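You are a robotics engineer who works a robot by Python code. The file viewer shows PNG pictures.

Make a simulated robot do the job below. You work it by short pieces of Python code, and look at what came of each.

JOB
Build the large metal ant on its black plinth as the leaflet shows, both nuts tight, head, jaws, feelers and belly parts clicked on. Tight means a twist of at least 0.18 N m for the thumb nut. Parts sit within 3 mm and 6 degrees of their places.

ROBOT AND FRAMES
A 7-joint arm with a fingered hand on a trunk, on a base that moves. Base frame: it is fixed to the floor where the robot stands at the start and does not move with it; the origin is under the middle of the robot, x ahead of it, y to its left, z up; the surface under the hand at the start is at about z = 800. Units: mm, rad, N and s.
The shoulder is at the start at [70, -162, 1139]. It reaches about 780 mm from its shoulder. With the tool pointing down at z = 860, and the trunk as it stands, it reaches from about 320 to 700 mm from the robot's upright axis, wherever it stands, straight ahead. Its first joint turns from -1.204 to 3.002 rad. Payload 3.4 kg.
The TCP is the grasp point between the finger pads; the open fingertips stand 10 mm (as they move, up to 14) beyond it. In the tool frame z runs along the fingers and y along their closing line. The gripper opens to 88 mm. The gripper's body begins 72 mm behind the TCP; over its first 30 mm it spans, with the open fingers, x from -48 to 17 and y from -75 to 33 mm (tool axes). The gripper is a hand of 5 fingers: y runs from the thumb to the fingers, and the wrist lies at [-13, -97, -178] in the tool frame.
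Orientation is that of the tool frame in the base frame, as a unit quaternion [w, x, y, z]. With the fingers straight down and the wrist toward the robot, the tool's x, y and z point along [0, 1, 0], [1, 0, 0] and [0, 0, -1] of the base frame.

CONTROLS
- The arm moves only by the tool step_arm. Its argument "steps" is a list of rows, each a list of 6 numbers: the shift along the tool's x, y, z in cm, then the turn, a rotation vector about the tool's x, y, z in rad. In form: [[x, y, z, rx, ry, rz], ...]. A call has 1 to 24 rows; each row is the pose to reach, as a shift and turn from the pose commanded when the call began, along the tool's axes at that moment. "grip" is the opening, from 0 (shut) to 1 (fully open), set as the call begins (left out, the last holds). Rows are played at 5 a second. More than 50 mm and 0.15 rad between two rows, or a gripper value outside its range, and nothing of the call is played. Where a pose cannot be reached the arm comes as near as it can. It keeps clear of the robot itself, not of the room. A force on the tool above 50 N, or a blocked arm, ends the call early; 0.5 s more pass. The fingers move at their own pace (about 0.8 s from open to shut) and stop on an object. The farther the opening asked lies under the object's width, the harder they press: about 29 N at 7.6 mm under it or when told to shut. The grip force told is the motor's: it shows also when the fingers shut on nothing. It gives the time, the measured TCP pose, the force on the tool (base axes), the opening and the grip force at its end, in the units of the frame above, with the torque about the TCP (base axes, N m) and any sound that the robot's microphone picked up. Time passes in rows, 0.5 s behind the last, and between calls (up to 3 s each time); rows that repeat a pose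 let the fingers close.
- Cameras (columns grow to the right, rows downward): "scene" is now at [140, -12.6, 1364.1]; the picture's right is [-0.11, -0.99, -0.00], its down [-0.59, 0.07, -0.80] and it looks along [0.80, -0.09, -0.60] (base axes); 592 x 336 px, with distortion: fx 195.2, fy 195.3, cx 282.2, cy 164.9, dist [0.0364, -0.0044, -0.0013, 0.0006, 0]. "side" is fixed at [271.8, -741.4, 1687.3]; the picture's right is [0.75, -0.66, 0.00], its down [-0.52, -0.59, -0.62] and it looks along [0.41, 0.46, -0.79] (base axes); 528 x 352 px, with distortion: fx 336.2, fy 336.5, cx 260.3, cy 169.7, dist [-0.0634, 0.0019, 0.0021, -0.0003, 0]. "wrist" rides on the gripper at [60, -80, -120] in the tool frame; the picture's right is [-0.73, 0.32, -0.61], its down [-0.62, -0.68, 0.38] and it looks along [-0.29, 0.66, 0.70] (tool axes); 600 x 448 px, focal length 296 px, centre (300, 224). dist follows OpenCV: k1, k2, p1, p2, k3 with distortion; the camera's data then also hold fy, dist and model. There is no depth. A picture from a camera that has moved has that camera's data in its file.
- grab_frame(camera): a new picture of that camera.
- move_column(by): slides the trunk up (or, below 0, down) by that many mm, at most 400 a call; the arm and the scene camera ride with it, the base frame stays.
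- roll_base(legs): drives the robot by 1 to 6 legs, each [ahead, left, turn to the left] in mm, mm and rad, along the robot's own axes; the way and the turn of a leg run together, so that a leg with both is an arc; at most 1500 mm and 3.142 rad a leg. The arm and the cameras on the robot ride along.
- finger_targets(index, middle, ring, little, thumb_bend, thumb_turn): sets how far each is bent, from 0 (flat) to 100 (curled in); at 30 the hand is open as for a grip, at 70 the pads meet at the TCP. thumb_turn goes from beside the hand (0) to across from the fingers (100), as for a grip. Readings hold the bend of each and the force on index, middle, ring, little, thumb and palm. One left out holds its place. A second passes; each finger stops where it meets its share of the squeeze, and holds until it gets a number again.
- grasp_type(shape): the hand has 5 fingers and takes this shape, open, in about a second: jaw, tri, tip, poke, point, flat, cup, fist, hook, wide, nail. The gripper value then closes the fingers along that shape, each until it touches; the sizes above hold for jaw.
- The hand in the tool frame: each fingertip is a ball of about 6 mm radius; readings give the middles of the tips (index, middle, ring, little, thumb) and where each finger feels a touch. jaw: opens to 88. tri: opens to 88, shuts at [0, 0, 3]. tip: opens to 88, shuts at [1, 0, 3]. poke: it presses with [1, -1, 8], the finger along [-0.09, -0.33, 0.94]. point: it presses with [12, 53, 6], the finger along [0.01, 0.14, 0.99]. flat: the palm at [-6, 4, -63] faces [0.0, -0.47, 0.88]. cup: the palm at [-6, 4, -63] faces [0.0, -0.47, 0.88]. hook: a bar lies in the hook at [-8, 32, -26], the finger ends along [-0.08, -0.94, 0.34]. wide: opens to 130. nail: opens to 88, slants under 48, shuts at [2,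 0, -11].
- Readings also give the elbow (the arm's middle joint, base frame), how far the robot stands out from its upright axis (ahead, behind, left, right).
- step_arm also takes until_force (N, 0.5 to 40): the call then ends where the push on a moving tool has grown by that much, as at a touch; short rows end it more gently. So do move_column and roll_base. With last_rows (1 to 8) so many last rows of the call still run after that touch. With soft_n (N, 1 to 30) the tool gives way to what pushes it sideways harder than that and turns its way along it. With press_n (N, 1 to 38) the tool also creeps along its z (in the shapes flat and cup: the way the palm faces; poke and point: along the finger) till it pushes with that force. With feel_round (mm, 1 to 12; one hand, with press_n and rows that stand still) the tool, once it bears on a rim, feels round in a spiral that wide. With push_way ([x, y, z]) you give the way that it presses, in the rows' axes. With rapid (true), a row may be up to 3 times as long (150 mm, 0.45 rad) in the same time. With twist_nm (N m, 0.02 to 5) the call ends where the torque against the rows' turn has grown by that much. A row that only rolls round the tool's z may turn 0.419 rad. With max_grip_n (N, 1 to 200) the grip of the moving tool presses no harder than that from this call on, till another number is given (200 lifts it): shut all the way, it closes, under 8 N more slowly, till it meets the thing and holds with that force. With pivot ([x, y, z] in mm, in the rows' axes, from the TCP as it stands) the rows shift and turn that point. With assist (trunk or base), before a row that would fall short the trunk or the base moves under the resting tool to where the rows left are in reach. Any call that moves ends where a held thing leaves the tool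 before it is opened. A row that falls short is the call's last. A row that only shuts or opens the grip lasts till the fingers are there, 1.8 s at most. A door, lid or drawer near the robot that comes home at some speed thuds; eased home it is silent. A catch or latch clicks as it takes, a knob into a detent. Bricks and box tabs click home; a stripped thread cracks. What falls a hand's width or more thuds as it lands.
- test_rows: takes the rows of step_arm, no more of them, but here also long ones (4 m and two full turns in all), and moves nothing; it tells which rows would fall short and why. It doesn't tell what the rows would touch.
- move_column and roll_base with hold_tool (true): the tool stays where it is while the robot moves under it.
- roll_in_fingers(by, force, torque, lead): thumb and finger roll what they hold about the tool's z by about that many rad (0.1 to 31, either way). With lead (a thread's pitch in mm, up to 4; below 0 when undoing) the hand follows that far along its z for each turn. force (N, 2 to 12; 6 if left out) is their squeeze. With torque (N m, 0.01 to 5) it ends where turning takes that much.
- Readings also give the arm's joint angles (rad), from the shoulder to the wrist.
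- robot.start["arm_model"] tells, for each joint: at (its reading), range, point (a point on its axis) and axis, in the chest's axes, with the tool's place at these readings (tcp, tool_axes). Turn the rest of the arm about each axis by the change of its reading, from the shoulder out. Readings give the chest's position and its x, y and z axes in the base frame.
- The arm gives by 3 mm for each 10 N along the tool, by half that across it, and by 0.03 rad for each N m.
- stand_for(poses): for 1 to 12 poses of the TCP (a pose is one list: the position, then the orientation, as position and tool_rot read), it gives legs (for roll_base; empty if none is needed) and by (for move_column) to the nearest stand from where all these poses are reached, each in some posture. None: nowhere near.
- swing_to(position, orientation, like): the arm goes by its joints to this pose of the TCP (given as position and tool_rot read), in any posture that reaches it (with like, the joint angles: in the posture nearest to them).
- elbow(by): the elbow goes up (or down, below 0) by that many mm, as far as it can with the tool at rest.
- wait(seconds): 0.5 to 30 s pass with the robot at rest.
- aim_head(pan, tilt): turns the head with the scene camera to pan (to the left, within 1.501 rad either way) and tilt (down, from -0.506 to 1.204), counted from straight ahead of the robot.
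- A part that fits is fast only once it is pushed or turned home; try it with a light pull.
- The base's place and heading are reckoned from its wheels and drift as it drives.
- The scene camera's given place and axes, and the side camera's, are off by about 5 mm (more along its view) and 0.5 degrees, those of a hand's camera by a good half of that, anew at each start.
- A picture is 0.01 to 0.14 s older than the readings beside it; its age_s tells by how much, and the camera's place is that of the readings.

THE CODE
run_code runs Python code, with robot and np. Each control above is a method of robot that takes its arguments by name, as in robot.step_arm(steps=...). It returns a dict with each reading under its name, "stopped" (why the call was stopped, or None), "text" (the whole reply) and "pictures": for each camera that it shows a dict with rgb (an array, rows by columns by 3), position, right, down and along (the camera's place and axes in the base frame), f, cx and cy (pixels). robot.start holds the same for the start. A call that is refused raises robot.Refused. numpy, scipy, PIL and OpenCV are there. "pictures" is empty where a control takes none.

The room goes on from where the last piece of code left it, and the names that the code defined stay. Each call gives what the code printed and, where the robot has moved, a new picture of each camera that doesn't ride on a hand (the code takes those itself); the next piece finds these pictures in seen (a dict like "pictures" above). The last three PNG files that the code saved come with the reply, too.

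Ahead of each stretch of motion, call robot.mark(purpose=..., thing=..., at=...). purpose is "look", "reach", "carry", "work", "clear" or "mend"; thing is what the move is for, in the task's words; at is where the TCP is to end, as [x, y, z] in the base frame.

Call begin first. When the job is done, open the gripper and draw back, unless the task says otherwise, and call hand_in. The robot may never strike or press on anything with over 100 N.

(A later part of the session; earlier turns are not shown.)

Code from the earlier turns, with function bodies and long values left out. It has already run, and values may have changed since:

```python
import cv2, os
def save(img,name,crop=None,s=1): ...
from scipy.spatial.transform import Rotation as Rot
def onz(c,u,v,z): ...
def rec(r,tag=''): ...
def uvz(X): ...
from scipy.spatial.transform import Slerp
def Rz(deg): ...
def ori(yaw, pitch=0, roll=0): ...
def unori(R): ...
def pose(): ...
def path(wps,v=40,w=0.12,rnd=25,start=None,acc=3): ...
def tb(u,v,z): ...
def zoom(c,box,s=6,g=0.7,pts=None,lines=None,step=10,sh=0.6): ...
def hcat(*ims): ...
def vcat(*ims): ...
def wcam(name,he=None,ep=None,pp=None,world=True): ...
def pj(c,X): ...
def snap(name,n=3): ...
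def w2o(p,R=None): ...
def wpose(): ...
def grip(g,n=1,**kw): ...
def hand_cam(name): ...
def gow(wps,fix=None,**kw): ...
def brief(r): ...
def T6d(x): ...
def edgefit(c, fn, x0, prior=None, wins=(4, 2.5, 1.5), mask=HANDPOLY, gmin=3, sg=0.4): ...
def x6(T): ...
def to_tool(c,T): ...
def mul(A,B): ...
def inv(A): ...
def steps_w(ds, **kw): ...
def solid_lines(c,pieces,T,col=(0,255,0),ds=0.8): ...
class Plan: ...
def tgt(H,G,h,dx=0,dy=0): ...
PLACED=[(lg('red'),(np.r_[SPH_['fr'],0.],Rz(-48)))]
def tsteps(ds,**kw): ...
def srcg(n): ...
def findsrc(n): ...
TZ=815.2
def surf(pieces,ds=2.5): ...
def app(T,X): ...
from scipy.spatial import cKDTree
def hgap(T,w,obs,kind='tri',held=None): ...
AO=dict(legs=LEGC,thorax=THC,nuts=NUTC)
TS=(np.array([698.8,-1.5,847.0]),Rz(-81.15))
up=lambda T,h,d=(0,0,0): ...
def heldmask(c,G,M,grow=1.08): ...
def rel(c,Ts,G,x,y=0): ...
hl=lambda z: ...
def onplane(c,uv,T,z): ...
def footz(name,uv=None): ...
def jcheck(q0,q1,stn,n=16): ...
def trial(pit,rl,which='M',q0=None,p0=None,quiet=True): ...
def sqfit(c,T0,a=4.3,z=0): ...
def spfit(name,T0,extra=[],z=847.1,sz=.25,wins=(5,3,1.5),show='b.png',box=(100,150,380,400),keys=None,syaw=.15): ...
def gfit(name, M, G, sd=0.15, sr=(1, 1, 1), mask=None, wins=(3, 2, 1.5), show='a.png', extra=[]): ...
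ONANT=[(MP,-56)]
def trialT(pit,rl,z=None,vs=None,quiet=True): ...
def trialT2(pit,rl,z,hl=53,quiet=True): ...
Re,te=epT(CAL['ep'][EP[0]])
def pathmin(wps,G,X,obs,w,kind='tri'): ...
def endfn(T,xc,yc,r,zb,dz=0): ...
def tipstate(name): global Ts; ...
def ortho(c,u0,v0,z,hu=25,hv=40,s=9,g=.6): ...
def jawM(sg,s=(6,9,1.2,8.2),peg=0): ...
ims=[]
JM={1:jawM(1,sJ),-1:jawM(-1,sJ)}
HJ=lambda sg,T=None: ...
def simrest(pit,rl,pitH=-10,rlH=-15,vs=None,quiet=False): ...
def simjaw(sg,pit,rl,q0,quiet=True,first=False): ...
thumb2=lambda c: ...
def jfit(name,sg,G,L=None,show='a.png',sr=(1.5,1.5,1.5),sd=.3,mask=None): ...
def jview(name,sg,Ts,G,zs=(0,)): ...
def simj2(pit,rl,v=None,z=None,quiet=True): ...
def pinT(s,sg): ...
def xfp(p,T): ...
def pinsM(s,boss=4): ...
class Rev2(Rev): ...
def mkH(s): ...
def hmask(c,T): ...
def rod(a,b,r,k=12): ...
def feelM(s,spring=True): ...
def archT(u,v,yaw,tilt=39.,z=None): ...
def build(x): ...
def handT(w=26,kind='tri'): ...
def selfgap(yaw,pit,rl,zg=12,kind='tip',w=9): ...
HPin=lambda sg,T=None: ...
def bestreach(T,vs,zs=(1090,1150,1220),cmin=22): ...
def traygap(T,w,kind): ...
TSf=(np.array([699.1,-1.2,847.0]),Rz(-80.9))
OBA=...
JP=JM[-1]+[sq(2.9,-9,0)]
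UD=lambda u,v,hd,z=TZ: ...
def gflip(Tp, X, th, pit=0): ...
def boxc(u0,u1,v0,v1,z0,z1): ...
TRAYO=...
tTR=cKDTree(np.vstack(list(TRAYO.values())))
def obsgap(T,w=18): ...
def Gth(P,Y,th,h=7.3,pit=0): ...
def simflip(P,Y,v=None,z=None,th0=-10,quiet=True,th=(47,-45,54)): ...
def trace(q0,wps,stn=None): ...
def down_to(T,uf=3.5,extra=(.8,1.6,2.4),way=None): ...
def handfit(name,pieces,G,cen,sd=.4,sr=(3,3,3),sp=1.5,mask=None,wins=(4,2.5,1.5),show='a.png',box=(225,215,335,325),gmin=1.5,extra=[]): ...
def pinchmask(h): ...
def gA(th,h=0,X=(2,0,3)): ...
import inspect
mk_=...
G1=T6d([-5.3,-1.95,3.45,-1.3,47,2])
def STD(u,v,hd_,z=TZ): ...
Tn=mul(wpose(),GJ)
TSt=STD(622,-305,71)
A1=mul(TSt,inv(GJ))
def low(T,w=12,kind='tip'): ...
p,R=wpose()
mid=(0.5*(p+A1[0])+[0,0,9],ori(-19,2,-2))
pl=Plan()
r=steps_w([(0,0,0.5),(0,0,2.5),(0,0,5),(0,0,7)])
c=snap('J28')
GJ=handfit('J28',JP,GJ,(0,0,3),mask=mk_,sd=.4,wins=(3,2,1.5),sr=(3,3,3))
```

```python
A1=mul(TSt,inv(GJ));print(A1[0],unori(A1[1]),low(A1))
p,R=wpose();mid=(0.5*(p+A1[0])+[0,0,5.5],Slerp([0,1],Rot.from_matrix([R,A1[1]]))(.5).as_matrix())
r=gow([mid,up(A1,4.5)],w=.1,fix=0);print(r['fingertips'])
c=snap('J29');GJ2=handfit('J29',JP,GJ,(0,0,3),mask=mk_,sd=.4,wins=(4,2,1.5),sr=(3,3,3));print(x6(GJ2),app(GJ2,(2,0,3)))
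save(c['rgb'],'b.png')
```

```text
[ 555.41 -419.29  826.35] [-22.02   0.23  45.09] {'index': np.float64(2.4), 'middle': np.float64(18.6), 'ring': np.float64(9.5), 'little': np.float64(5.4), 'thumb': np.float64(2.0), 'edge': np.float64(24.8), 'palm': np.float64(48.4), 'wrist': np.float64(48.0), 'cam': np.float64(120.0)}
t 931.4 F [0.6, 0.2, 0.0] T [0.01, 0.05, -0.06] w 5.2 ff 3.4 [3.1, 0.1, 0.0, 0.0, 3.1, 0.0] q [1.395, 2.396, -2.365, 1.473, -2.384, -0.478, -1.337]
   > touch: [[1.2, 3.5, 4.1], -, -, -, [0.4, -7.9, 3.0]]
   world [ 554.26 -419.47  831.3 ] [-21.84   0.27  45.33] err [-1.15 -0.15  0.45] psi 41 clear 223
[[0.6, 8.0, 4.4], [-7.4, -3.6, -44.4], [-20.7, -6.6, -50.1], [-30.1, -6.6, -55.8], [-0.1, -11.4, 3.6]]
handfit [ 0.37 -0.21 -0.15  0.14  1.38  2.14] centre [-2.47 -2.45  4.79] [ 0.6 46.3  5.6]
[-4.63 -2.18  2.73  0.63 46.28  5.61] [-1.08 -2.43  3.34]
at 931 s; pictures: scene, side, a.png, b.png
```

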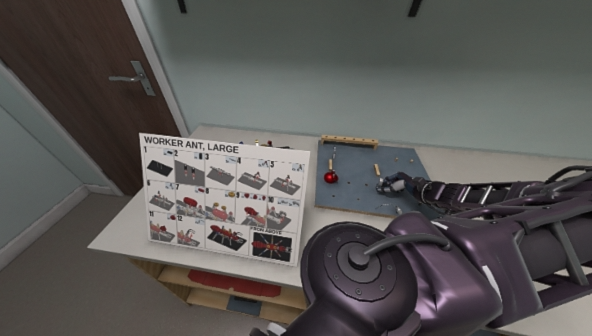

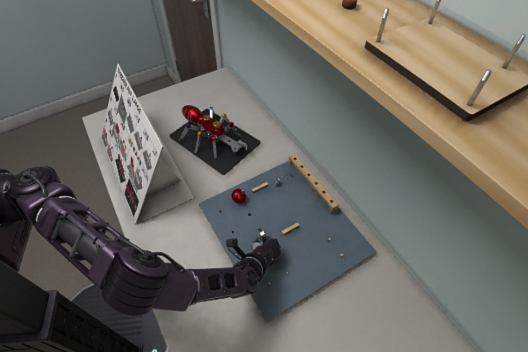

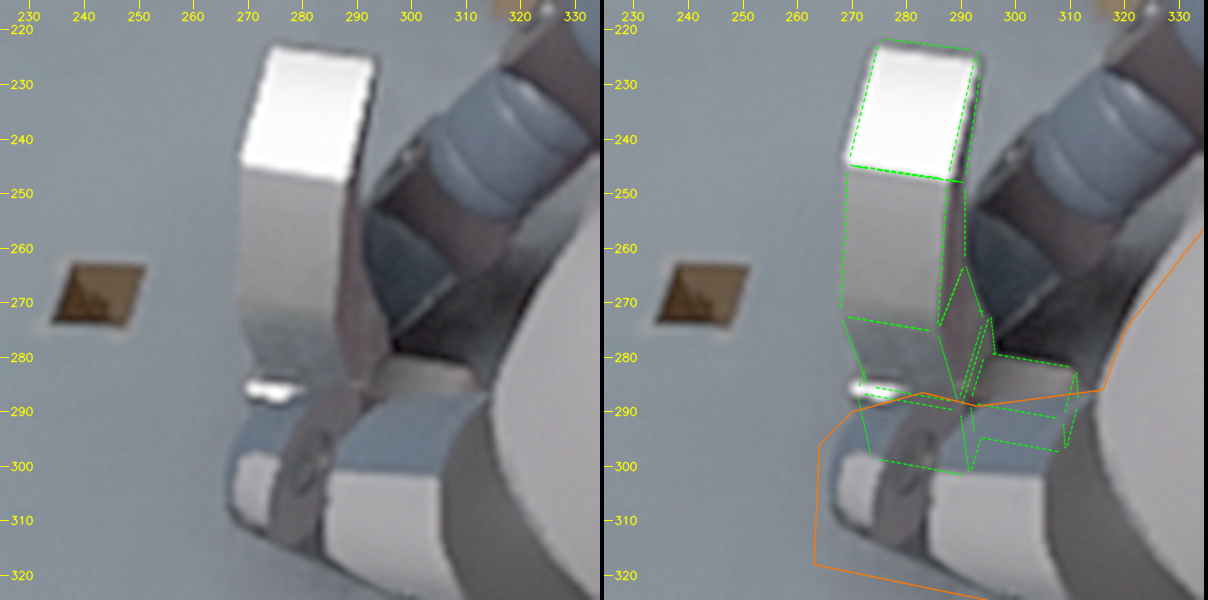

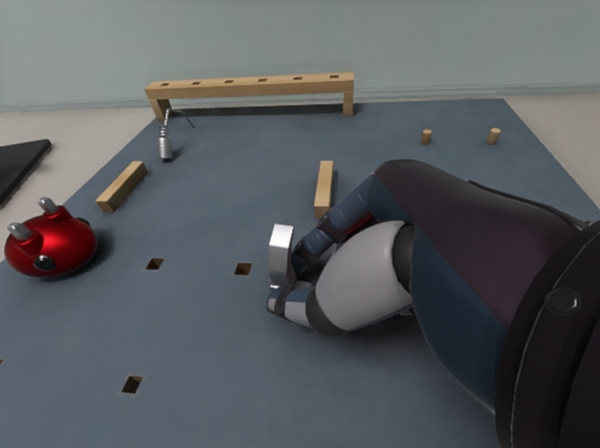

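```python
GJ=GJ2;Tn=mul(wpose(),GJ);print('blade dir',Tn[1][:,0],'z_part',Tn[1][:,2],'rear face z',app(Tn,(-5.65,0,5)))
r=steps_w([(0,0,-z) for z in (2,3.5,4.5,5.3,6.1,6.9,7.7)],until_force=3.2);print(r['fingertips'])
c=snap('J30');GJ2=handfit('J30',JP,GJ,(0,0,3),mask=mk_,sd=.4,wins=(4,2,1.5),sr=(3,3,3));print(x6(GJ2),app(GJ2,(2,0,3)))
Tn=mul(wpose(),GJ2);print('blade dir',Tn[1][:,0],'z_part',Tn[1][:,2],'rear face z',app(Tn,(-5.65,0,5)))
```

```text
blade dir [-0.01 -0.03  1.  ] z_part [0.29 0.96 0.03] rear face z [ 553.25 -414.94  820.58]
t 933.1 F [0.8, 0.3, 1.7] T [0.0, -0.01, -0.01] w 5.2 ff 2.9 [3.9, 0.1, 0.0, 0.0, 3.0, 0.0] q [1.419, 2.391, -2.382, 1.459, -2.384, -0.478, -1.346]
   > touch: [[1.4, 5.4, 4.8], -, -, -, [0.9, -7.5, 3.4]]
   moved [ 0.01 -0.2  -5.7 ] world [ 554.27 -419.67  825.6 ] [-21.84   0.27  45.33] clear 223
[[0.6, 8.0, 4.4], [-7.4, -3.6, -44.4], [-20.7, -6.6, -50.1], [-30.1, -6.6, -55.8], [-0.1, -11.4, 3.6]]
handfit [ 0.19  0.09 -0.46 -0.57 -1.64 -0.48] centre [-2.28 -2.36  4.33] [-0.4 44.7  4.4]
[-4.38 -2.12  2.2  -0.39 44.7   4.4 ] [-0.86 -2.37  2.92]
blade dir [-0.01  0.    1.  ] z_part [ 0.3   0.96 -0.  ] rear face z [ 553.29 -415.54  815.28]
at 933 s; pictures: scene, side, a.png
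```

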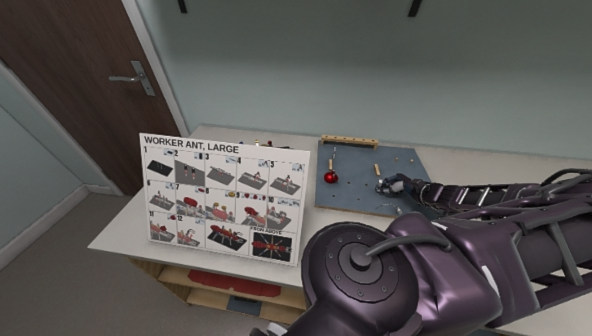

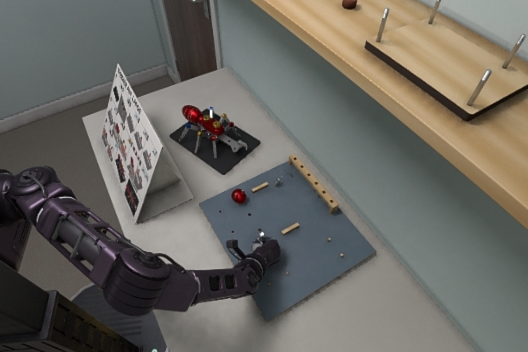

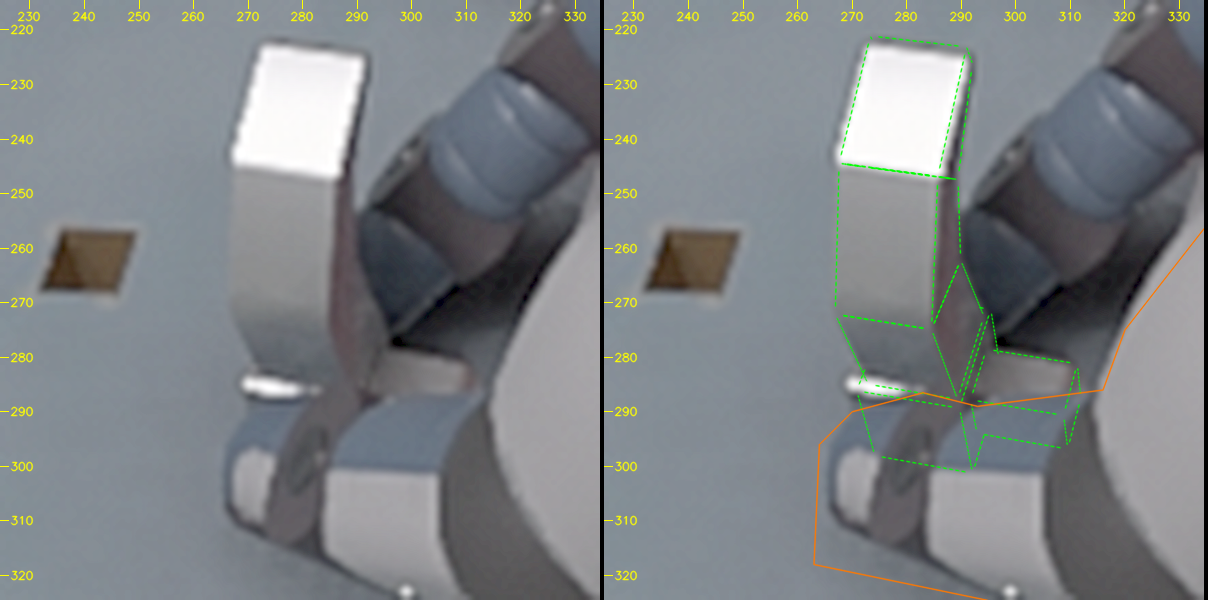

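```python
Tn=mul(wpose(),GJ2);zp=Tn[1][:,2];hdS=np.degrees(np.arctan2(zp[1],zp[0]));cS=uvz(app(Tn,(0,0,5)));print(hdS,cS)
TSt=STD(cS[0],cS[1],hdS);print(rel(TSt,Tn))
def Gj(th,X=(2.5,0,6.5),yv=(0.04,1,0.055),C=(0.4,-0.3,3.)):
    # part pose in the tool; th: lean of the tool from -z_part toward the hub's rear (deg)
    y=np.array(yv,float);y/=np.linalg.norm(y);t=np.radians(th)
    z=np.array([np.sin(t),0,-np.cos(t)]);z-=y*(y@z);z/=np.linalg.norm(z);R_=np.c_[np.cross(y,z),y,z]
    return (np.array(C)-R_@np.array(X,float),R_)
for th in (-36,-40,-43):
    G2=Gj(th);B=mul(TSt,inv(G2));E=mul(HJ(-1,TSf),inv(G2));print(th,B[0],unori(B[1]),{k:float(v) for k,v in low(B,24).items()},obsgap(B,24),'| place',unori(E[1]))
print(findsrc('surf'));print(TRAYO.keys() if isinstance(TRAYO,dict) else type(TRAYO))
```

```text
72.83045593809274 [ 620.77 -305.58  820.93]
Traceback (most recent call last):
  File "code534", line 2, in <module>
    TSt=STD(cS[0],cS[1],hdS);print(rel(TSt,Tn))
                                   ~~~^^^^^^^^
TypeError: rel() missing 2 required positional arguments: 'G' and 'x'
at 933 s; pictures: none, as the robot has not moved
```

```python
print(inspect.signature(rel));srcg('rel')
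dT=lambda A,B:x6(mul(inv(A),B))
TSt=STD(cS[0],cS[1],hdS);print(dT(TSt,Tn))
def Gj(th,X=(2.5,0,6.5),yv=(0.04,1,0.055),C=(0.4,-0.3,3.)):
    y=np.array(yv,float);y/=np.linalg.norm(y);t=np.radians(th)
    z=np.array([np.sin(t),0,-np.cos(t)]);z-=y*(y@z);z/=np.linalg.norm(z);R_=np.c_[np.cross(y,z),y,z]
    return (np.array(C)-R_@np.array(X,float),R_)
for th in (36,-36,-40,-43):
    G2=Gj(th);B=mul(TSt,inv(G2));E=mul(HJ(-1,TSf),inv(G2));print(th,B[0],unori(B[1]),{k:float(v) for k,v in low(B,24).items()},obsgap(B,24),'| place',unori(E[1]))
print(findsrc('surf'));print(TRAYO.keys() if isinstance(TRAYO,dict) else type(TRAYO))
```

```text
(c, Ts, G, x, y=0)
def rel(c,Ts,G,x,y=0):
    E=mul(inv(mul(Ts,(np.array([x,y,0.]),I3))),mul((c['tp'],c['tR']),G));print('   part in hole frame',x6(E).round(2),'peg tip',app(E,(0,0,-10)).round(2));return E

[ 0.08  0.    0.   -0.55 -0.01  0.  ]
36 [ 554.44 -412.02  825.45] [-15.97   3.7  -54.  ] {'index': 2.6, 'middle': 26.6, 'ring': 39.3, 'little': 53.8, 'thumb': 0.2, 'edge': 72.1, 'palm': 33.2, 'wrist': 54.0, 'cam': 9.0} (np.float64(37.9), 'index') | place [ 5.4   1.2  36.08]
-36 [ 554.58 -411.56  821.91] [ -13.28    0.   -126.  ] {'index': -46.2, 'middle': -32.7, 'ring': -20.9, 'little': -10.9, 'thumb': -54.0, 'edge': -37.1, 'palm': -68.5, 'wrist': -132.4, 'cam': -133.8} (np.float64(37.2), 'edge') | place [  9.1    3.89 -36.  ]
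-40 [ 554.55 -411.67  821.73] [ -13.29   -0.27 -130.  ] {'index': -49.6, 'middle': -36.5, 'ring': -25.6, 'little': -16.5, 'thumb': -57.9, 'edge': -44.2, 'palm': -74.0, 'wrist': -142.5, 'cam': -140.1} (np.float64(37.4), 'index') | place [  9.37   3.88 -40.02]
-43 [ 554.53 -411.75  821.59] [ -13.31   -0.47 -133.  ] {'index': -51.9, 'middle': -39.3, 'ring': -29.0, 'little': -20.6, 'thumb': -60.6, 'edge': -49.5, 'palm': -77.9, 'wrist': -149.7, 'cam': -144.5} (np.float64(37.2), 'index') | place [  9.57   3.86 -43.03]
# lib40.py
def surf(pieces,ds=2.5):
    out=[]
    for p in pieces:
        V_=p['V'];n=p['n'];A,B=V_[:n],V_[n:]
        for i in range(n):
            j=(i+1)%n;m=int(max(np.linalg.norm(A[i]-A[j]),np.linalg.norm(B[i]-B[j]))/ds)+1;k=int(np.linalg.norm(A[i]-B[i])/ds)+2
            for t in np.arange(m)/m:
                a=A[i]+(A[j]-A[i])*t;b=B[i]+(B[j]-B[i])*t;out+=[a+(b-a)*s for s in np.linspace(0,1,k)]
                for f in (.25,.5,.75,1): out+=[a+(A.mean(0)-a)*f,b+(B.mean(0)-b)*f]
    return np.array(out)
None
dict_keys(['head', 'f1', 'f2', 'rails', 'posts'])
at 933 s; pictures: none, as the robot has not moved
```

```python
sJ=surf(JP,1.5);sJb=sJ[sJ[:,0]>10]
def selfJ(G,w=12):
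    S,lab=handT(w,'tip');d=cKDTree(app(G,sJb)).query(S[:,:3])[0]-S[:,3];o={}
    for l,a in zip(lab,d): o[l]=round(float(min(o.get(l,999),a)),1)
    return o
for th in (32,34,36,38,40,43):
    G2=Gj(th);B=mul(TSt,inv(G2));print(th,selfJ(G2),low(B,24)['cam'])
print('now',selfJ(GJ2))
def pathchk(wps,TJ,w=26):
    pl=path([w2o(a[0],a[1]) for a in wps],start=pose(),v=10,w=0.05,acc=5);t=cKDTree(app(TJ,sJ));S,lab=handT(w,'tip');o=[]
    for p,R in pl:
        T=(Re@p+te,Re@R);X=app(T,S[:,:3]);d=t.query(X)[0]-S[:,3];zz=X[:,2]-S[:,3]-TZ;ob=tTR.query(X)[0]-S[:,3]
        o.append((round(d.min(),1),lab[d.argmin()],round(zz.min(),1),lab[zz.argmin()],round(ob.min())))
    return o
G2=Gj(36);B=mul(TSt,inv(G2));p,R=wpose()
bk=lambda T,d:(T[0]-T[1][:,2]*d,T[1])
wps=[bk((p,R),26),(tb(cS[0],cS[1]-12,TZ+56),ori(-19,2,22)),(tb(cS[0],cS[1]+12,TZ+56),ori(-17,3,-25)),up(bk(B,38),8),up(bk(B,16),3)]
for a in pathchk(wps,TSt)[::2]: print(a)
Plan().go(wps,'over').go([B],'in')
```

```text
32 {'index': 5.8, 'middle': 12.6, 'ring': 7.2, 'little': 18.4, 'thumb': 3.8, 'edge': 45.7, 'palm': 46.0, 'wrist': 76.5, 'cam': 134.2} -0.3
34 {'index': 5.8, 'middle': 11.7, 'ring': 6.1, 'little': 17.9, 'thumb': 3.8, 'edge': 44.9, 'palm': 44.9, 'wrist': 75.7, 'cam': 133.7} 4.4
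36 {'index': 5.7, 'middle': 10.9, 'ring': 5.1, 'little': 17.5, 'thumb': 3.8, 'edge': 44.2, 'palm': 43.7, 'wrist': 75.0, 'cam': 133.1} 9.0
38 {'index': 5.7, 'middle': 10.0, 'ring': 4.1, 'little': 17.2, 'thumb': 3.8, 'edge': 43.6, 'palm': 42.6, 'wrist': 74.3, 'cam': 132.6} 13.6
40 {'index': 5.6, 'middle': 9.1, 'ring': 3.1, 'little': 16.9, 'thumb': 3.7, 'edge': 42.9, 'palm': 41.4, 'wrist': 73.6, 'cam': 132.1} 18.2
43 {'index': 5.6, 'middle': 7.7, 'ring': 1.9, 'little': 16.8, 'thumb': 3.6, 'edge': 42.1, 'palm': 39.7, 'wrist': 72.7, 'cam': 131.4} 25.0
now {'index': 7.5, 'middle': 18.0, 'ring': 29.7, 'little': 44.0, 'thumb': 1.4, 'edge': 66.0, 'palm': 35.4, 'wrist': 75.4, 'cam': 115.6}
(np.float64(4.6), 'thumb', np.float64(2.2), 'thumb', 24)
(np.float64(5.2), 'thumb', np.float64(9.1), 'thumb', 22)
(np.float64(7.6), 'thumb', np.float64(19.3), 'thumb', 28)
(np.float64(8.4), 'index', np.float64(27.0), 'thumb', 38)
(np.float64(6.0), 'index', np.float64(33.3), 'thumb', 44)
(np.float64(6.4), 'index', np.float64(39.7), 'thumb', 49)
(np.float64(8.1), 'index', np.float64(44.2), 'thumb', 52)
(np.float64(8.5), 'index', np.float64(45.5), 'thumb', 54)
(np.float64(8.2), 'index', np.float64(45.4), 'thumb', 54)
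(np.float64(8.0), 'index', np.float64(45.3), 'thumb', 54)
(np.float64(7.8), 'index', np.float64(45.3), 'thumb', 55)
(np.float64(7.7), 'index', np.float64(45.2), 'thumb', 55)
(np.float64(7.8), 'index', np.float64(45.3), 'thumb', 55)
(np.float64(8.5), 'index', np.float64(45.3), 'thumb', 56)
(np.float64(9.4), 'index', np.float64(44.8), 'thumb', 57)
(np.float64(10.4), 'index', np.float64(42.8), 'thumb', 56)
(np.float64(12.4), 'index', np.float64(39.9), 'thumb', 56)
(np.float64(15.4), 'index', np.float64(36.9), 'thumb', 56)
(np.float64(19.1), 'index', np.float64(34.0), 'thumb', 57)
(np.float64(20.2), 'index', np.float64(29.3), 'thumb', 53)
(np.float64(16.3), 'index', np.float64(20.4), 'thumb', 49)
(np.float64(11.9), 'thumb', np.float64(13.5), 'thumb', 44)
over     ok clr  59 mg 0.10 |q6| 0.01 [-0.26  1.9  -1.01  1.91 -2.4   1.31 -1.32] psi 18 clr 65 [ 622. -289.  838.] [-16.   4. -54.]
in       ok clr  67 mg 0.11 |q6| 1.28 [-0.28  1.87 -1.04  1.88 -2.43  1.28 -1.3 ] psi 16 clr 76 [ 621. -302.  825.] [-16.   4. -54.]
at 933 s; pictures: none, as the robot has not moved
```

```python
G2=Gj(38);B=mul(TSt,inv(G2));p,R=wpose()
robot.mark(purpose='mend',thing='right jaw (regrip from its top side)',at=[float(a) for a in B[0]])
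r=tsteps([(0,0,0),(0,0,-.3),(0,0,-.6)],grip=0.3);print(r['fingertips'])
c=snap('J31');h=hand_cam('J31');G_=handfit('J31',JP,to_tool(c,TSt),(0,0,5),mask=[],sd=.4,wins=(4,2,1.5),sr=(3,3,3));print(dT(TSt,mul(wpose(),G_)))
```

```text
t 934.8 F [-0.8, -0.7, 0.6] T [0.0, 0.04, -0.04] w 28.1 ff 0.1 [0.0, 0.1, 0.0, 0.0, 0.1, 0.1] q [1.419, 2.391, -2.384, 1.457, -2.386, -0.478, -1.346]
   moved [0.2  0.11 0.3 ] world [ 554.47 -419.56  825.9 ] [-21.83   0.1   45.27] clear 223
[[0.3, 19.0, 2.4], [-7.1, -3.2, -39.9], [-20.7, -6.6, -46.9], [-30.1, -7.7, -52.0], [0.0, -20.3, 2.5]]
handfit [ 0.96  0.06 -0.02 -0.34 -0.15 -0.6 ] centre [-0.31 -2.59  5.87] [-0.3 44.6  3.8]
[ 0.71  0.06  0.66 -0.34 -0.15 -0.6 ]
at 935 s; pictures: scene, side, a.png
```

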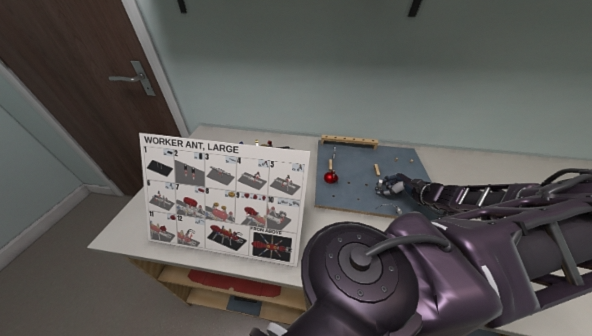

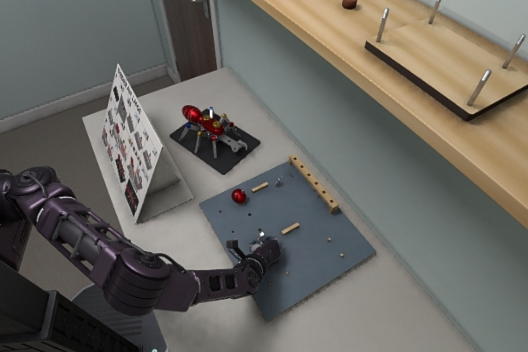

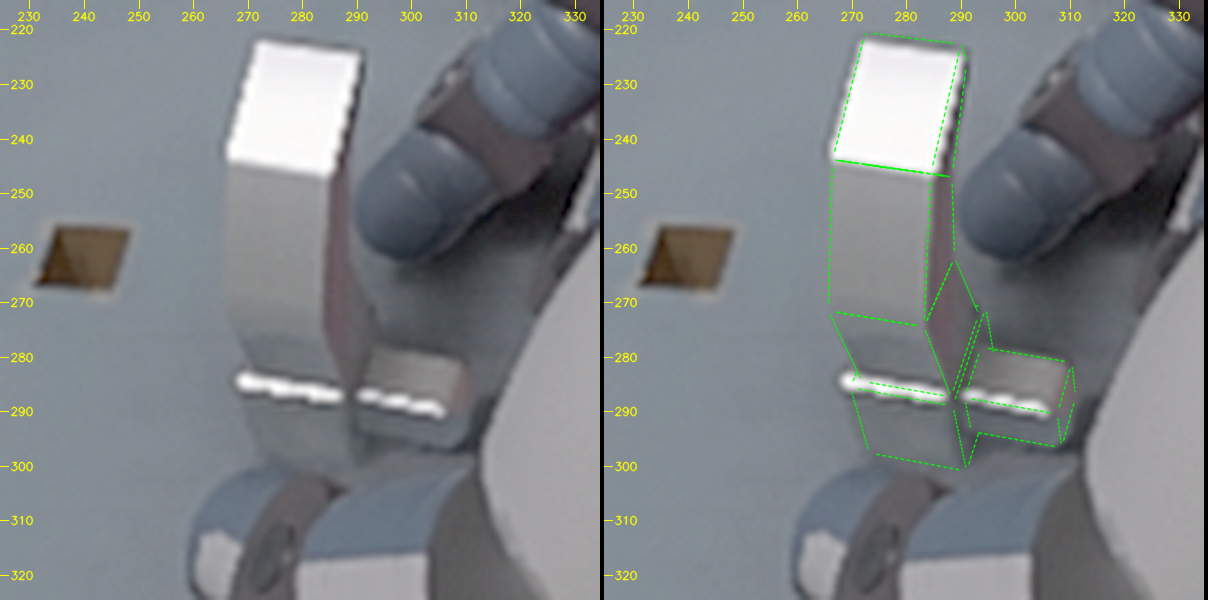

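```python
p,R=wpose()
wps=[bk((p,R),26),(tb(cS[0],cS[1]-12,TZ+57),ori(-19,2,22)),(tb(cS[0],cS[1]+12,TZ+57),ori(-17,3,-25)),up(bk(B,38),8),up(bk(B,16),3)]
o=pathchk(wps,TSt,26);print(min(a[0] for a in o),min(a[2] for a in o),min(a[4] for a in o))
r=gow(wps,w=.11,v=22,fix=0)
c=snap('J32');h=hand_cam('J32');G_=to_tool(c,TSt)
save(hcat(zoom(h,(180,190,340,350),4,g=.55),zoom(h,(180,190,340,350),4,g=.55,lines=solid_lines(h,JP,G_,ds=.6))),'a.png');save(c['rgb'],'b.png')
```

```text
4.5 2.5 23
t 939.2 F [-0.8, -0.5, 0.6] T [-0.01, 0.0, 0.0] w 27.4 ff 0.2 [0.0, 0.0, 0.1, 0.0, 0.1, 0.0] q [0.218, 1.868, -1.358, 1.943, -2.48, 1.389, -1.414]
   world [ 558.41 -397.55  836.5 ] [-16.27   3.59 -51.95] err [ 1.17  2.22 -1.86] psi 28 clear 75
at 939 s; pictures: scene, side, a.png, b.png
```

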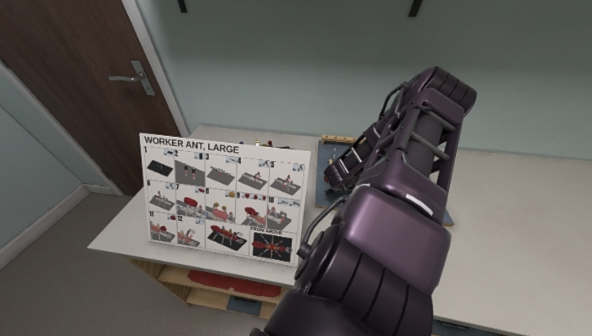

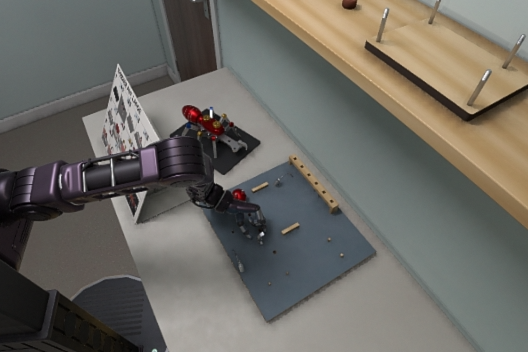

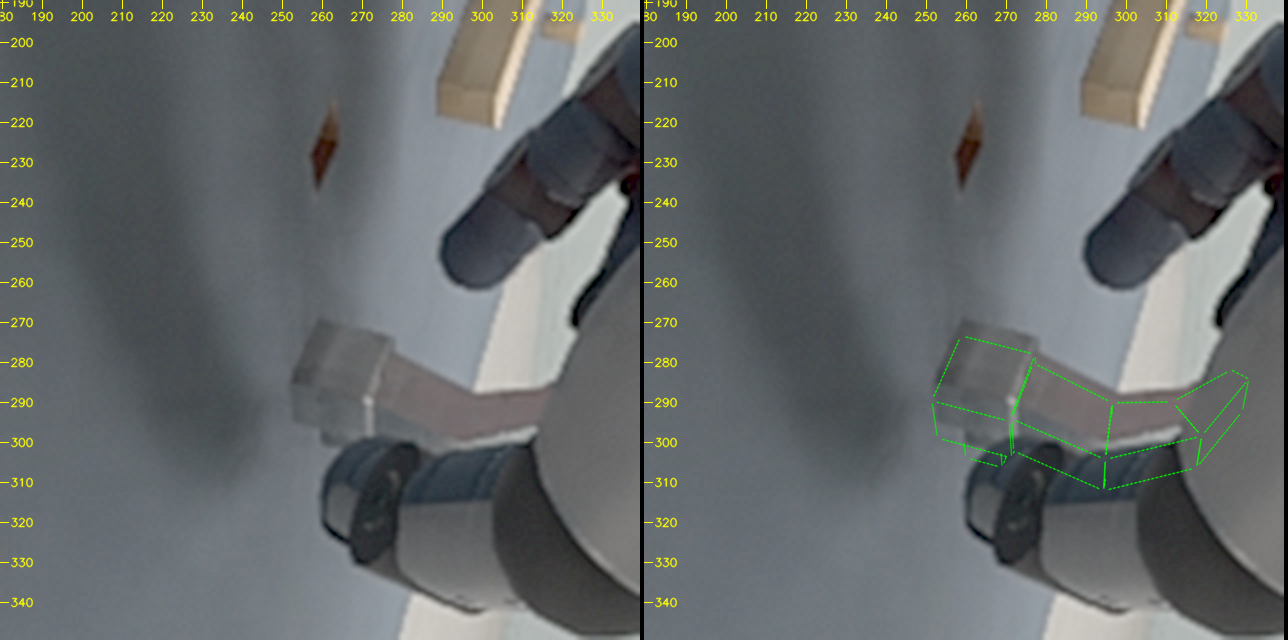

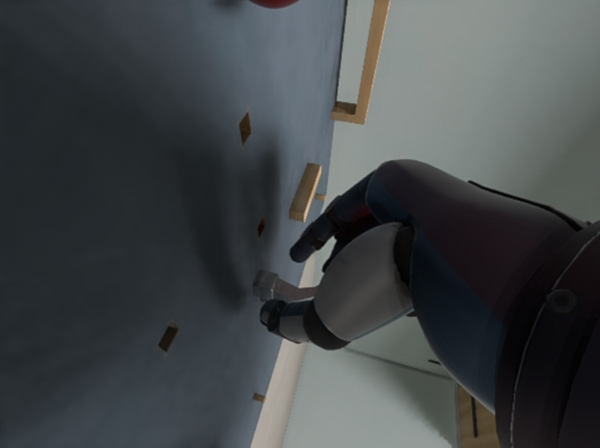

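```python
c1=wcam('J31');c2=wcam('J32')
def holec(c,uv,a=4.3):
    X=onz(c,uv,TZ);X=np.array(X).reshape(-1)[:3];T0=(X,Rz(-10.7));x=sqfit(c,T0,a);return app(T0,(x[0],x[1],0)),x
H1=[]
for uv in [(240.5,262),(155,257),(134,373)]:
    X,x=holec(c1,uv);H1.append(X);print(uvz(X),x)
ims=[]
for c in (c1,c2):
    for X in H1:
        u_=pj(c,X);L=pj(c,app((X,Rz(-10.7)),[(-4.3,-4.3,0),(4.3,-4.3,0),(4.3,4.3,0),(-4.3,4.3,0),(-4.3,-4.3,0)]));ims.append(zoom(c,(u_[0]-22,u_[1]-22,u_[0]+22,u_[1]+22),7,lines=[L]))
ims=[cv2.resize(i,(308,308)) for i in ims];save(vcat(hcat(*ims[:3]),hcat(*ims[3:])),'a.png')
```

```text
Traceback (most recent call last):
  File "code539", line 6, in <module>
    X,x=holec(c1,uv);H1.append(X);print(uvz(X),x)
        ~~~~~^^^^^^^
  File "code539", line 3, in holec
    X=onz(c,uv,TZ);X=np.array(X).reshape(-1)[:3];T0=(X,Rz(-10.7));x=sqfit(c,T0,a);return app(T0,(x[0],x[1],0)),x
TypeError: onz() missing 1 required positional argument: 'z'
at 939 s; pictures: none, as the robot has not moved
```

```python
def holec(c,uv,a=4.3):
    X=onz(c,uv[0],uv[1],TZ);X=np.array(X).reshape(-1)[:3];T0=(X,Rz(-10.7));x=sqfit(c,T0,a);return app(T0,(x[0],x[1],0)),x
H1=[]
for uv in [(240.5,262),(152,256),(128,376)]:
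    X,x=holec(c1,uv);H1.append(X);print(uvz(X),x)
def showh(cs,H1,name='a.png'):
    rows=[]
    for c in cs:
        ims=[]
        for X in H1:
            u_=pj(c,X);L=pj(c,app((X,Rz(-10.7)),[(-4.3,-4.3,0),(4.3,-4.3,0),(4.3,4.3,0),(-4.3,4.3,0),(-4.3,-4.3,0)]));ims.append(cv2.resize(zoom(c,(u_[0]-22,u_[1]-22,u_[0]+22,u_[1]+22),7,lines=[L]),(308,308)))
        rows.append(hcat(*ims))
    save(vcat(*rows),name)
showh((c1,c2),H1)
```

```text
edgefit n 36 median 0.07 x [0.21 0.42 0.22 4.49] sd [0.15 0.13 2.08 0.1 ]
[ 639.11 -273.91  815.2 ] [0.21 0.42 0.22 4.49]
edgefit n 36 median 0.07 x [-0.81  1.33  0.52  4.38] sd [0.16 0.16 2.43 0.11]
[ 638.96 -213.82  815.2 ] [-0.81  1.33  0.52  4.38]
edgefit n 36 median 0.10 x [-1.48  1.03  0.5   3.53] sd [0.09 0.11 1.9  0.07]
[ 568.82 -239.    815.2 ] [-1.48  1.03  0.5   3.53]
at 939 s; pictures: a.png
```

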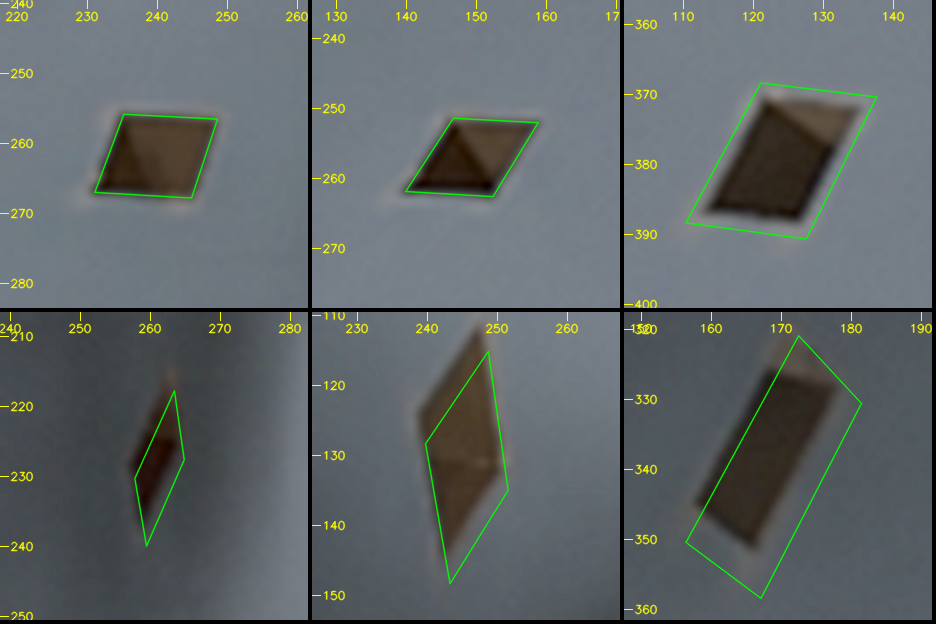

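```python
def holesfit(c,Hs,As,srot=.15):
    def fn(x):
        Ps=[];Ts_=[];Rr=Rot.from_rotvec(np.radians(x[3:6])).as_matrix();C=c['tp']
        for X,a in zip(Hs,As):
            t=np.linspace(-.8,.8,9)*a;P_=np.r_[np.c_[t,0*t+a],np.c_[t,0*t-a],np.c_[0*t+a,t],np.c_[0*t-a,t]];T_=np.r_[[[1.,0]]*18,[[0,1.]]*18];R2=Rz(-10.4)
            Ps.append((X+np.c_[P_,np.zeros(36)]@R2.T-C)@Rr.T+C+x[:3]);Ts_.append(np.c_[T_,np.zeros(36)]@R2.T@Rr.T)
        return np.vstack(Ps),np.vstack(Ts_)
    return edgefit(c,fn,np.zeros(6),lambda x:x/[3,3,3,srot,srot,srot],wins=(5,3,1.5),mask=None,gmin=1.2)
x=holesfit(c2,H1,[4.45,4.45,3.53])
TJ1=mul((c1['tp'],c1['tR']),handfit('J31',JP,to_tool(c1,TSt),(0,0,5),mask=[],sd=.4,wins=(4,2,1.5),sr=(3,3,3),show=None))
# slide along the ray so that it stands on the tray
d=app(TJ1,(0,0,5))-c1['position'];d/=np.linalg.norm(d);lam=(TZ+5.65-app(TJ1,(0,0,5))[2])/d[2];print('lam',lam);cS=uvz(app(TJ1,(0,0,5))+d*lam);print(cS)
TSt=STD(cS[0],cS[1],hdS-.6)
TSt2=(TSt[0]+x[:3],TSt[1]);G_=to_tool(c2,TSt2);print(x6(G_))
mk2=[np.array([[258,330],[260,305],[268,298],[282,298],[286,301],[311,299],[316,285],[345,243],[400,220],[420,333]])]
G3=handfit('J32',JP,G_,(0,0,5),mask=mk2,sd=.4,wins=(3,2,1.5),sr=(1.5,1.5,1.5),box=(235,245,335,345));print(x6(G3))
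```

```text
edgefit n 106 median 0.15 x [ 0.78  1.06 -0.45  0.03  0.06 -0.01] sd [0.19 0.22 0.13 0.11 0.12 0.22]
handfit [ 0.96  0.06 -0.02 -0.34 -0.15 -0.6 ] centre [-0.31 -2.59  5.87] [-0.3 44.6  3.8]
lam 0.8487707152214505
[ 621.41 -304.77  820.85]
[ -0.61  -0.06  26.94 175.44  37.97 175.7 ]
handfit [-0.04  0.31 -0.16 -1.88 -0.21 -1.65] centre [ 2.43  0.39 22.85] [177.8  38.3 175.5]
[ -0.67   0.11  26.76 177.81  38.3  175.51]
at 939 s; pictures: a.png
```

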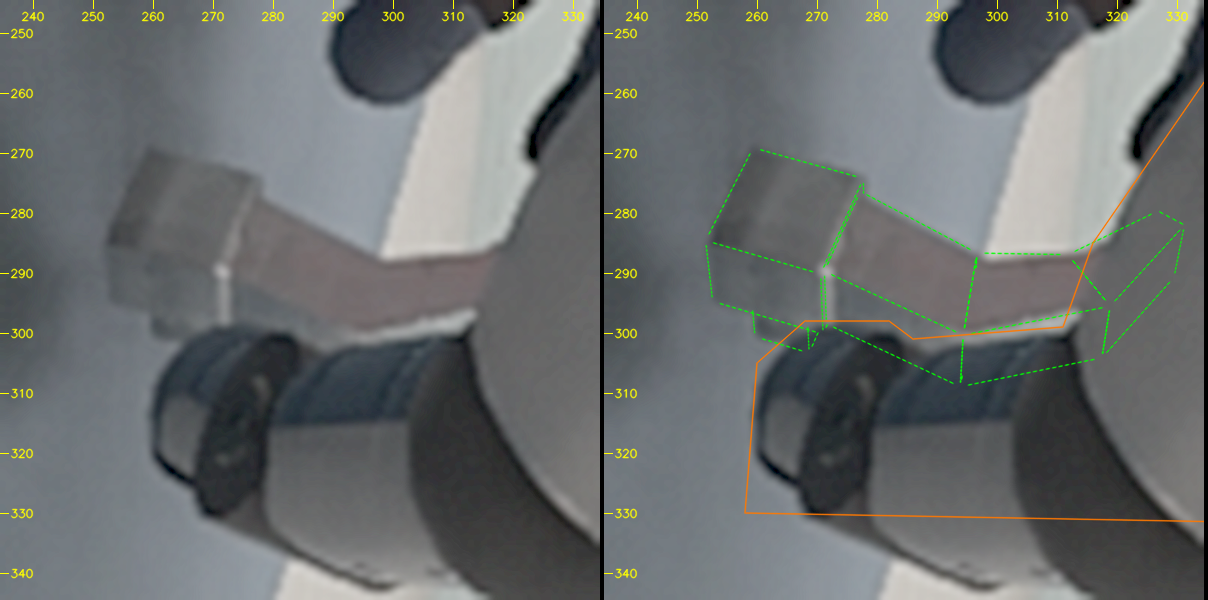

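```python
cen=app(mul((c2['tp'],c2['tR']),G3),(0,0,5));TJ2=(cen-TSt[1][:,2]*5,TSt[1]);print(uvz(cen))
G2=Gj(38,X=(2.9,0,6.3));B=mul(TJ2,inv(G2));p,R=wpose();d=B[0]-p;print(d,unori(B[1]))
rv=Rot.from_matrix(R.T@B[1]).as_rotvec()
rows=[np.r_[R.T@(d*a)/10,rv*min(1,a*2)] for a in (.25,.55,.8,.93,1)]
r=rec(robot.step_arm(steps=[[float(a) for a in x_] for x_ in rows],grip=0.24,until_force=4.5));brief(r);print(wpose()[0]-p,r['fingertips'])
c=snap('J33');G4=handfit('J33',JP,G2,(0,0,5),mask=[np.array([[262,325],[264,302],[271,295],[284,295],[288,297],[313,295],[317,280],[345,243],[400,220],[420,333]])],sd=.4,wins=(5,3,1.5),sr=(1.5,1.5,1.5),box=(235,235,335,335));print(x6(G4),app(G4,(2.9,0,6.3)))
```

```text
[ 622.29 -303.52  820.56]
[ -2.13 -13.   -10.86] [-16.7    3.74 -52.  ]
t 940.5 F [0.0, 0.2, 0.2] T [-0.01, -0.04, 0.05] w 21.6 ff 0.0 [0.0, 0.0, 0.0, 0.1, 0.0, 0.0] q [0.049, 1.864, -1.288, 1.908, -2.477, 1.311, -1.34]
[ -3.43 -14.59  -9.1 ] [[0.9, 17.6, 3.1], [-7.1, -3.2, -39.9], [-20.7, -6.6, -46.9], [-31.0, -7.2, -52.3], [0.9, -16.8, 2.8]]
handfit [ 0.39  0.11  0.11 -1.65  0.18 -0.34] centre [ 2.27 -0.41  5.91] [177.4  37.8 177. ]
[ -0.8   -0.53   9.85 177.36  37.82 176.97] [ 0.78 -0.27  3.11]
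at 941 s; pictures: scene, side, a.png
```

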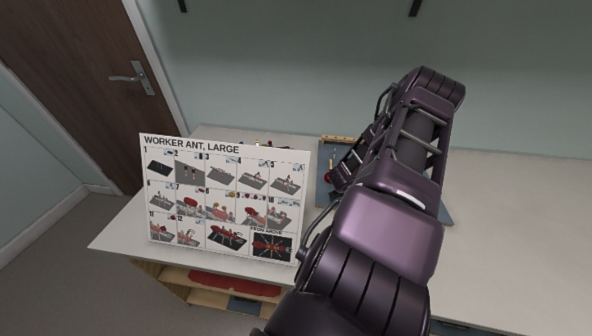

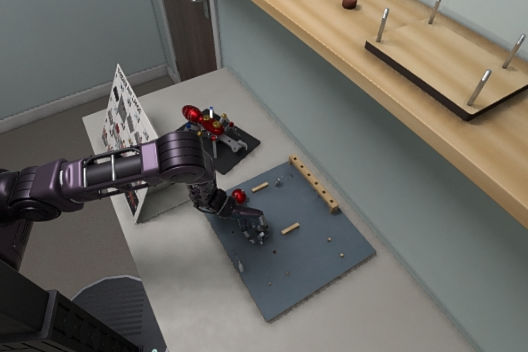

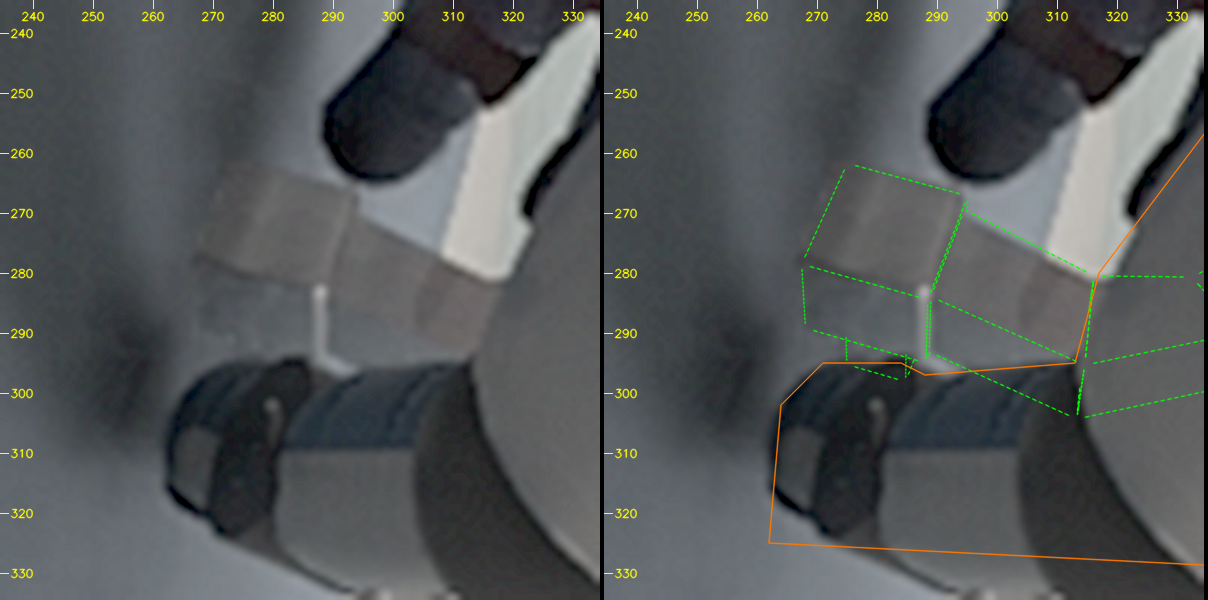

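```python
r=grip(0,8,max_grip_n=6)
c=snap('J34');mk3=[np.array([[265,315],[267,295],[273,286],[285,284],[291,286],[315,284],[318,275],[345,243],[400,220],[420,333]])]
G5=handfit('J34',JP,G4,(0,0,5),mask=mk3,sd=.4,wins=(3,2,1.5),sr=(2,2,2),box=(235,235,335,335));print(x6(G5),app(G5,(2.9,0,6.3)))
```

```text
t 942.9 F [-0.1, -0.2, -0.1] T [-0.01, 0.03, -0.02] w 5.1 ff 6.5 [6.9, 0.1, 0.0, 0.0, 6.9, 0.0] q [0.051, 1.864, -1.288, 1.908, -2.477, 1.312, -1.34]
   > mean force: [0.16, 0.1, 0.17]
   > touch: [[-0.4, 6.1, 4.2], -, -, -, [-0.2, -6.6, 3.8]]
   tips [[0.0, 10.4, 4.1], [-7.1, -2.4, -50.7], [-21.4, -5.9, -54.0], [-31.1, -4.1, -58.5], [0.3, -10.1, 2.9]]
handfit [ 0.58  0.77 -0.31 -1.86  3.54 -1.34] centre [2.85 0.36 5.6 ] [179.8  34.4 177.1]
[  0.03   0.12   9.73 179.83  34.36 177.13] [1.19 0.43 2.9 ]
at 943 s; pictures: scene, side, a.png
```

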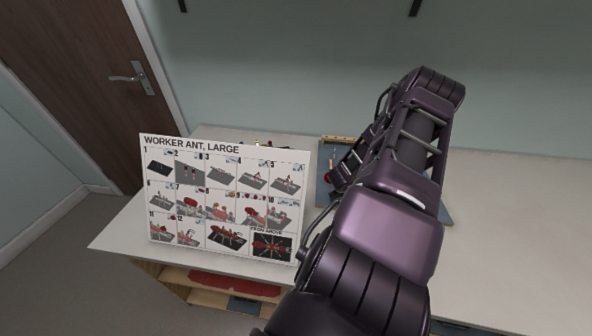

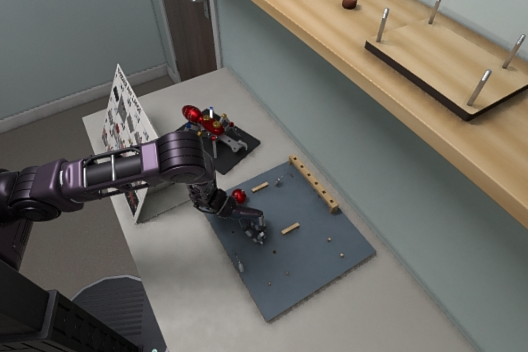

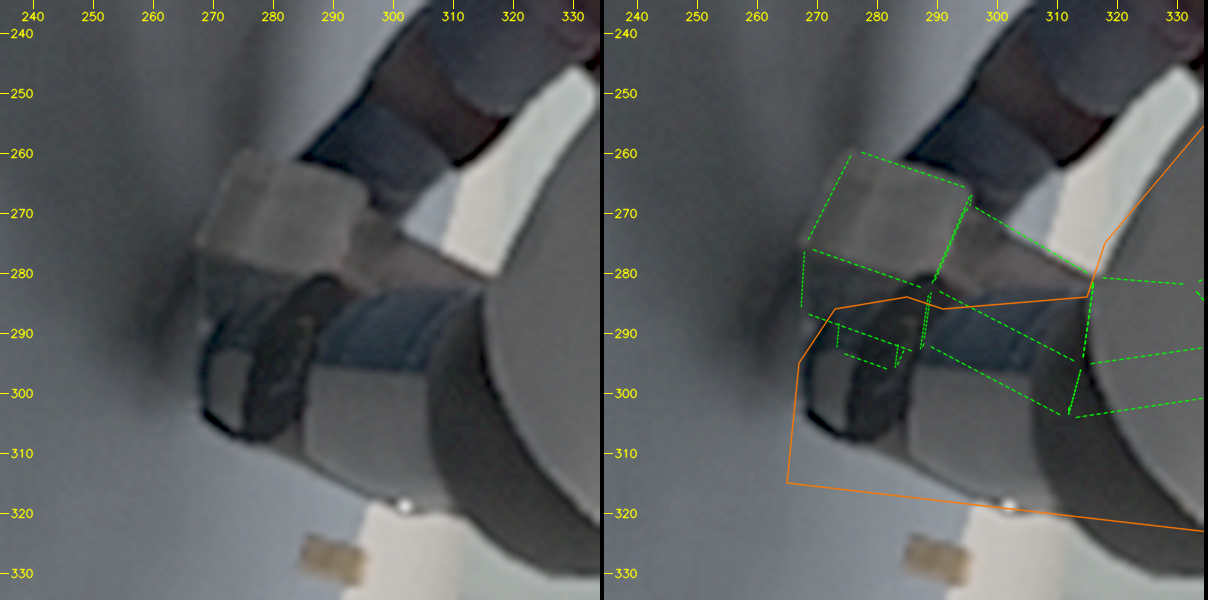

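```python
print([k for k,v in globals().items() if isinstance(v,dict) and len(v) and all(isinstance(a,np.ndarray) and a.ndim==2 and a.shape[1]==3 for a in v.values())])
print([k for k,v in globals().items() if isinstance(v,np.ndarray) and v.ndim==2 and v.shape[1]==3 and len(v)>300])
findsrc('spine_model');print(x6(TSf),x6(TS),len(PLACED),[(type(a).__name__,b) for a,b in ONANT])
```

```text
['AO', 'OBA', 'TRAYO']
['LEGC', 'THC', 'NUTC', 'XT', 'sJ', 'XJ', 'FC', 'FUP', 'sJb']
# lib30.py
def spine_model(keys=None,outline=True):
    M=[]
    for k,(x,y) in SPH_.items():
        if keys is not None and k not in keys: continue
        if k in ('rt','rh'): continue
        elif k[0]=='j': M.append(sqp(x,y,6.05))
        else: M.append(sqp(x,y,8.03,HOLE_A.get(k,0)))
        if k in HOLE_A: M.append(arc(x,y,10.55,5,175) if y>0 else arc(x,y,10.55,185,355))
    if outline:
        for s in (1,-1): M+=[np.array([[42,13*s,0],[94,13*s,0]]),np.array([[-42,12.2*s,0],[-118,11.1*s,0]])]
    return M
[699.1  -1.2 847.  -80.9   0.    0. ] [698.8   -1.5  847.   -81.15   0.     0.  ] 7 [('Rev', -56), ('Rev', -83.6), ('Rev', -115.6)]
at 943 s; pictures: none, as the robot has not moved
```

```python
print({k:(len(v),uvz(v.mean(0)).round(),v[:,2].max().round()) for k,v in AO.items()});print({k:(len(v),uvz(v.mean(0)).round(),v[:,2].max().round()) for k,v in OBA.items()})
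GR=Gj(36,X=(2.9,0,6.3),yv=(0.02,1,0.05),C=(1.0,0.1,3.0));print(x6(GR))
TJL=mul(HJ(1,TSf),(np.zeros(3),Rz(3.8)));J1c=app(TJL,surf(JM[1],1.5))
OB={'ant':np.vstack(list(OBA.values())),'jaw1':J1c,'tray':np.vstack(list(TRAYO.values()))}
E=tgt(HJ(-1,TSf),GR,15);E0=tgt(HJ(-1,TSf),GR,0);print(E[0],uvz(E[0]),unori(E[1]))
print(hgap(E,9,OB,'tip',held=app(GR,sJ)),hgap(E0,9,{'jaw1':J1c,**OBA},'tip'))
p,R=wpose()
wps=[up((p,R),25),(tb(640,-270,885),ori(-14,3,-40)),(tb(690,-110,915),ori(0,2,5)),up(E,25),E]
print(pathmin(wps,GR,sJ,OB,9,'tip'));Plan().go(wps,'carry').go([E0],'down')
```

```text
{'legs': (14922, array([-4., -1.,  6.]), np.float64(38.0)), 'thorax': (3180, array([ 0., -0., 25.]), np.float64(38.0)), 'nuts': (1440, array([ 0.,  0., 44.]), np.float64(51.0))}
{'ant': (20478, array([689., 126., 858.]), np.float64(898.0)), 'head': (1200, array([ 638., -152.,  842.]), np.float64(858.0))}
[ -0.36  -0.21   9.79 176.78  35.96 176.46]
[ 703.75 -120.43  870.13] [713.87  12.33 870.13] [ 6.49  1.64 36.07]
{'ant': (9.5, 'index', 7.8), 'jaw1': (9.6, 'index', 9.3), 'tray': (91.4, 'wrist', 134.9)} {'jaw1': (2.9, 'index'), 'ant': (2.7, 'index'), 'head': (78.6, 'wrist')}
{'ant': (np.float64(9.0), np.float64(7.6)), 'jaw1': (np.float64(9.0), np.float64(9.1)), 'tray': (np.float64(38.7), np.float64(36.8))}
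carry    ok clr  66 mg 0.10 |q6| 0.03 [-0.06  1.84 -0.89  1.43 -2.06 -0.27 -1.42] psi 36 clr 95 [714.  12. 870.] [ 6.  2. 36.]
down     ok clr  95 mg 0.74 |q6| 0.26 [-0.06  1.79 -0.88  1.41 -2.07 -0.26 -1.45] psi 37 clr 95 [714.  12. 855.] [ 6.  2. 36.]
at 943 s; pictures: none, as the robot has not moved
```

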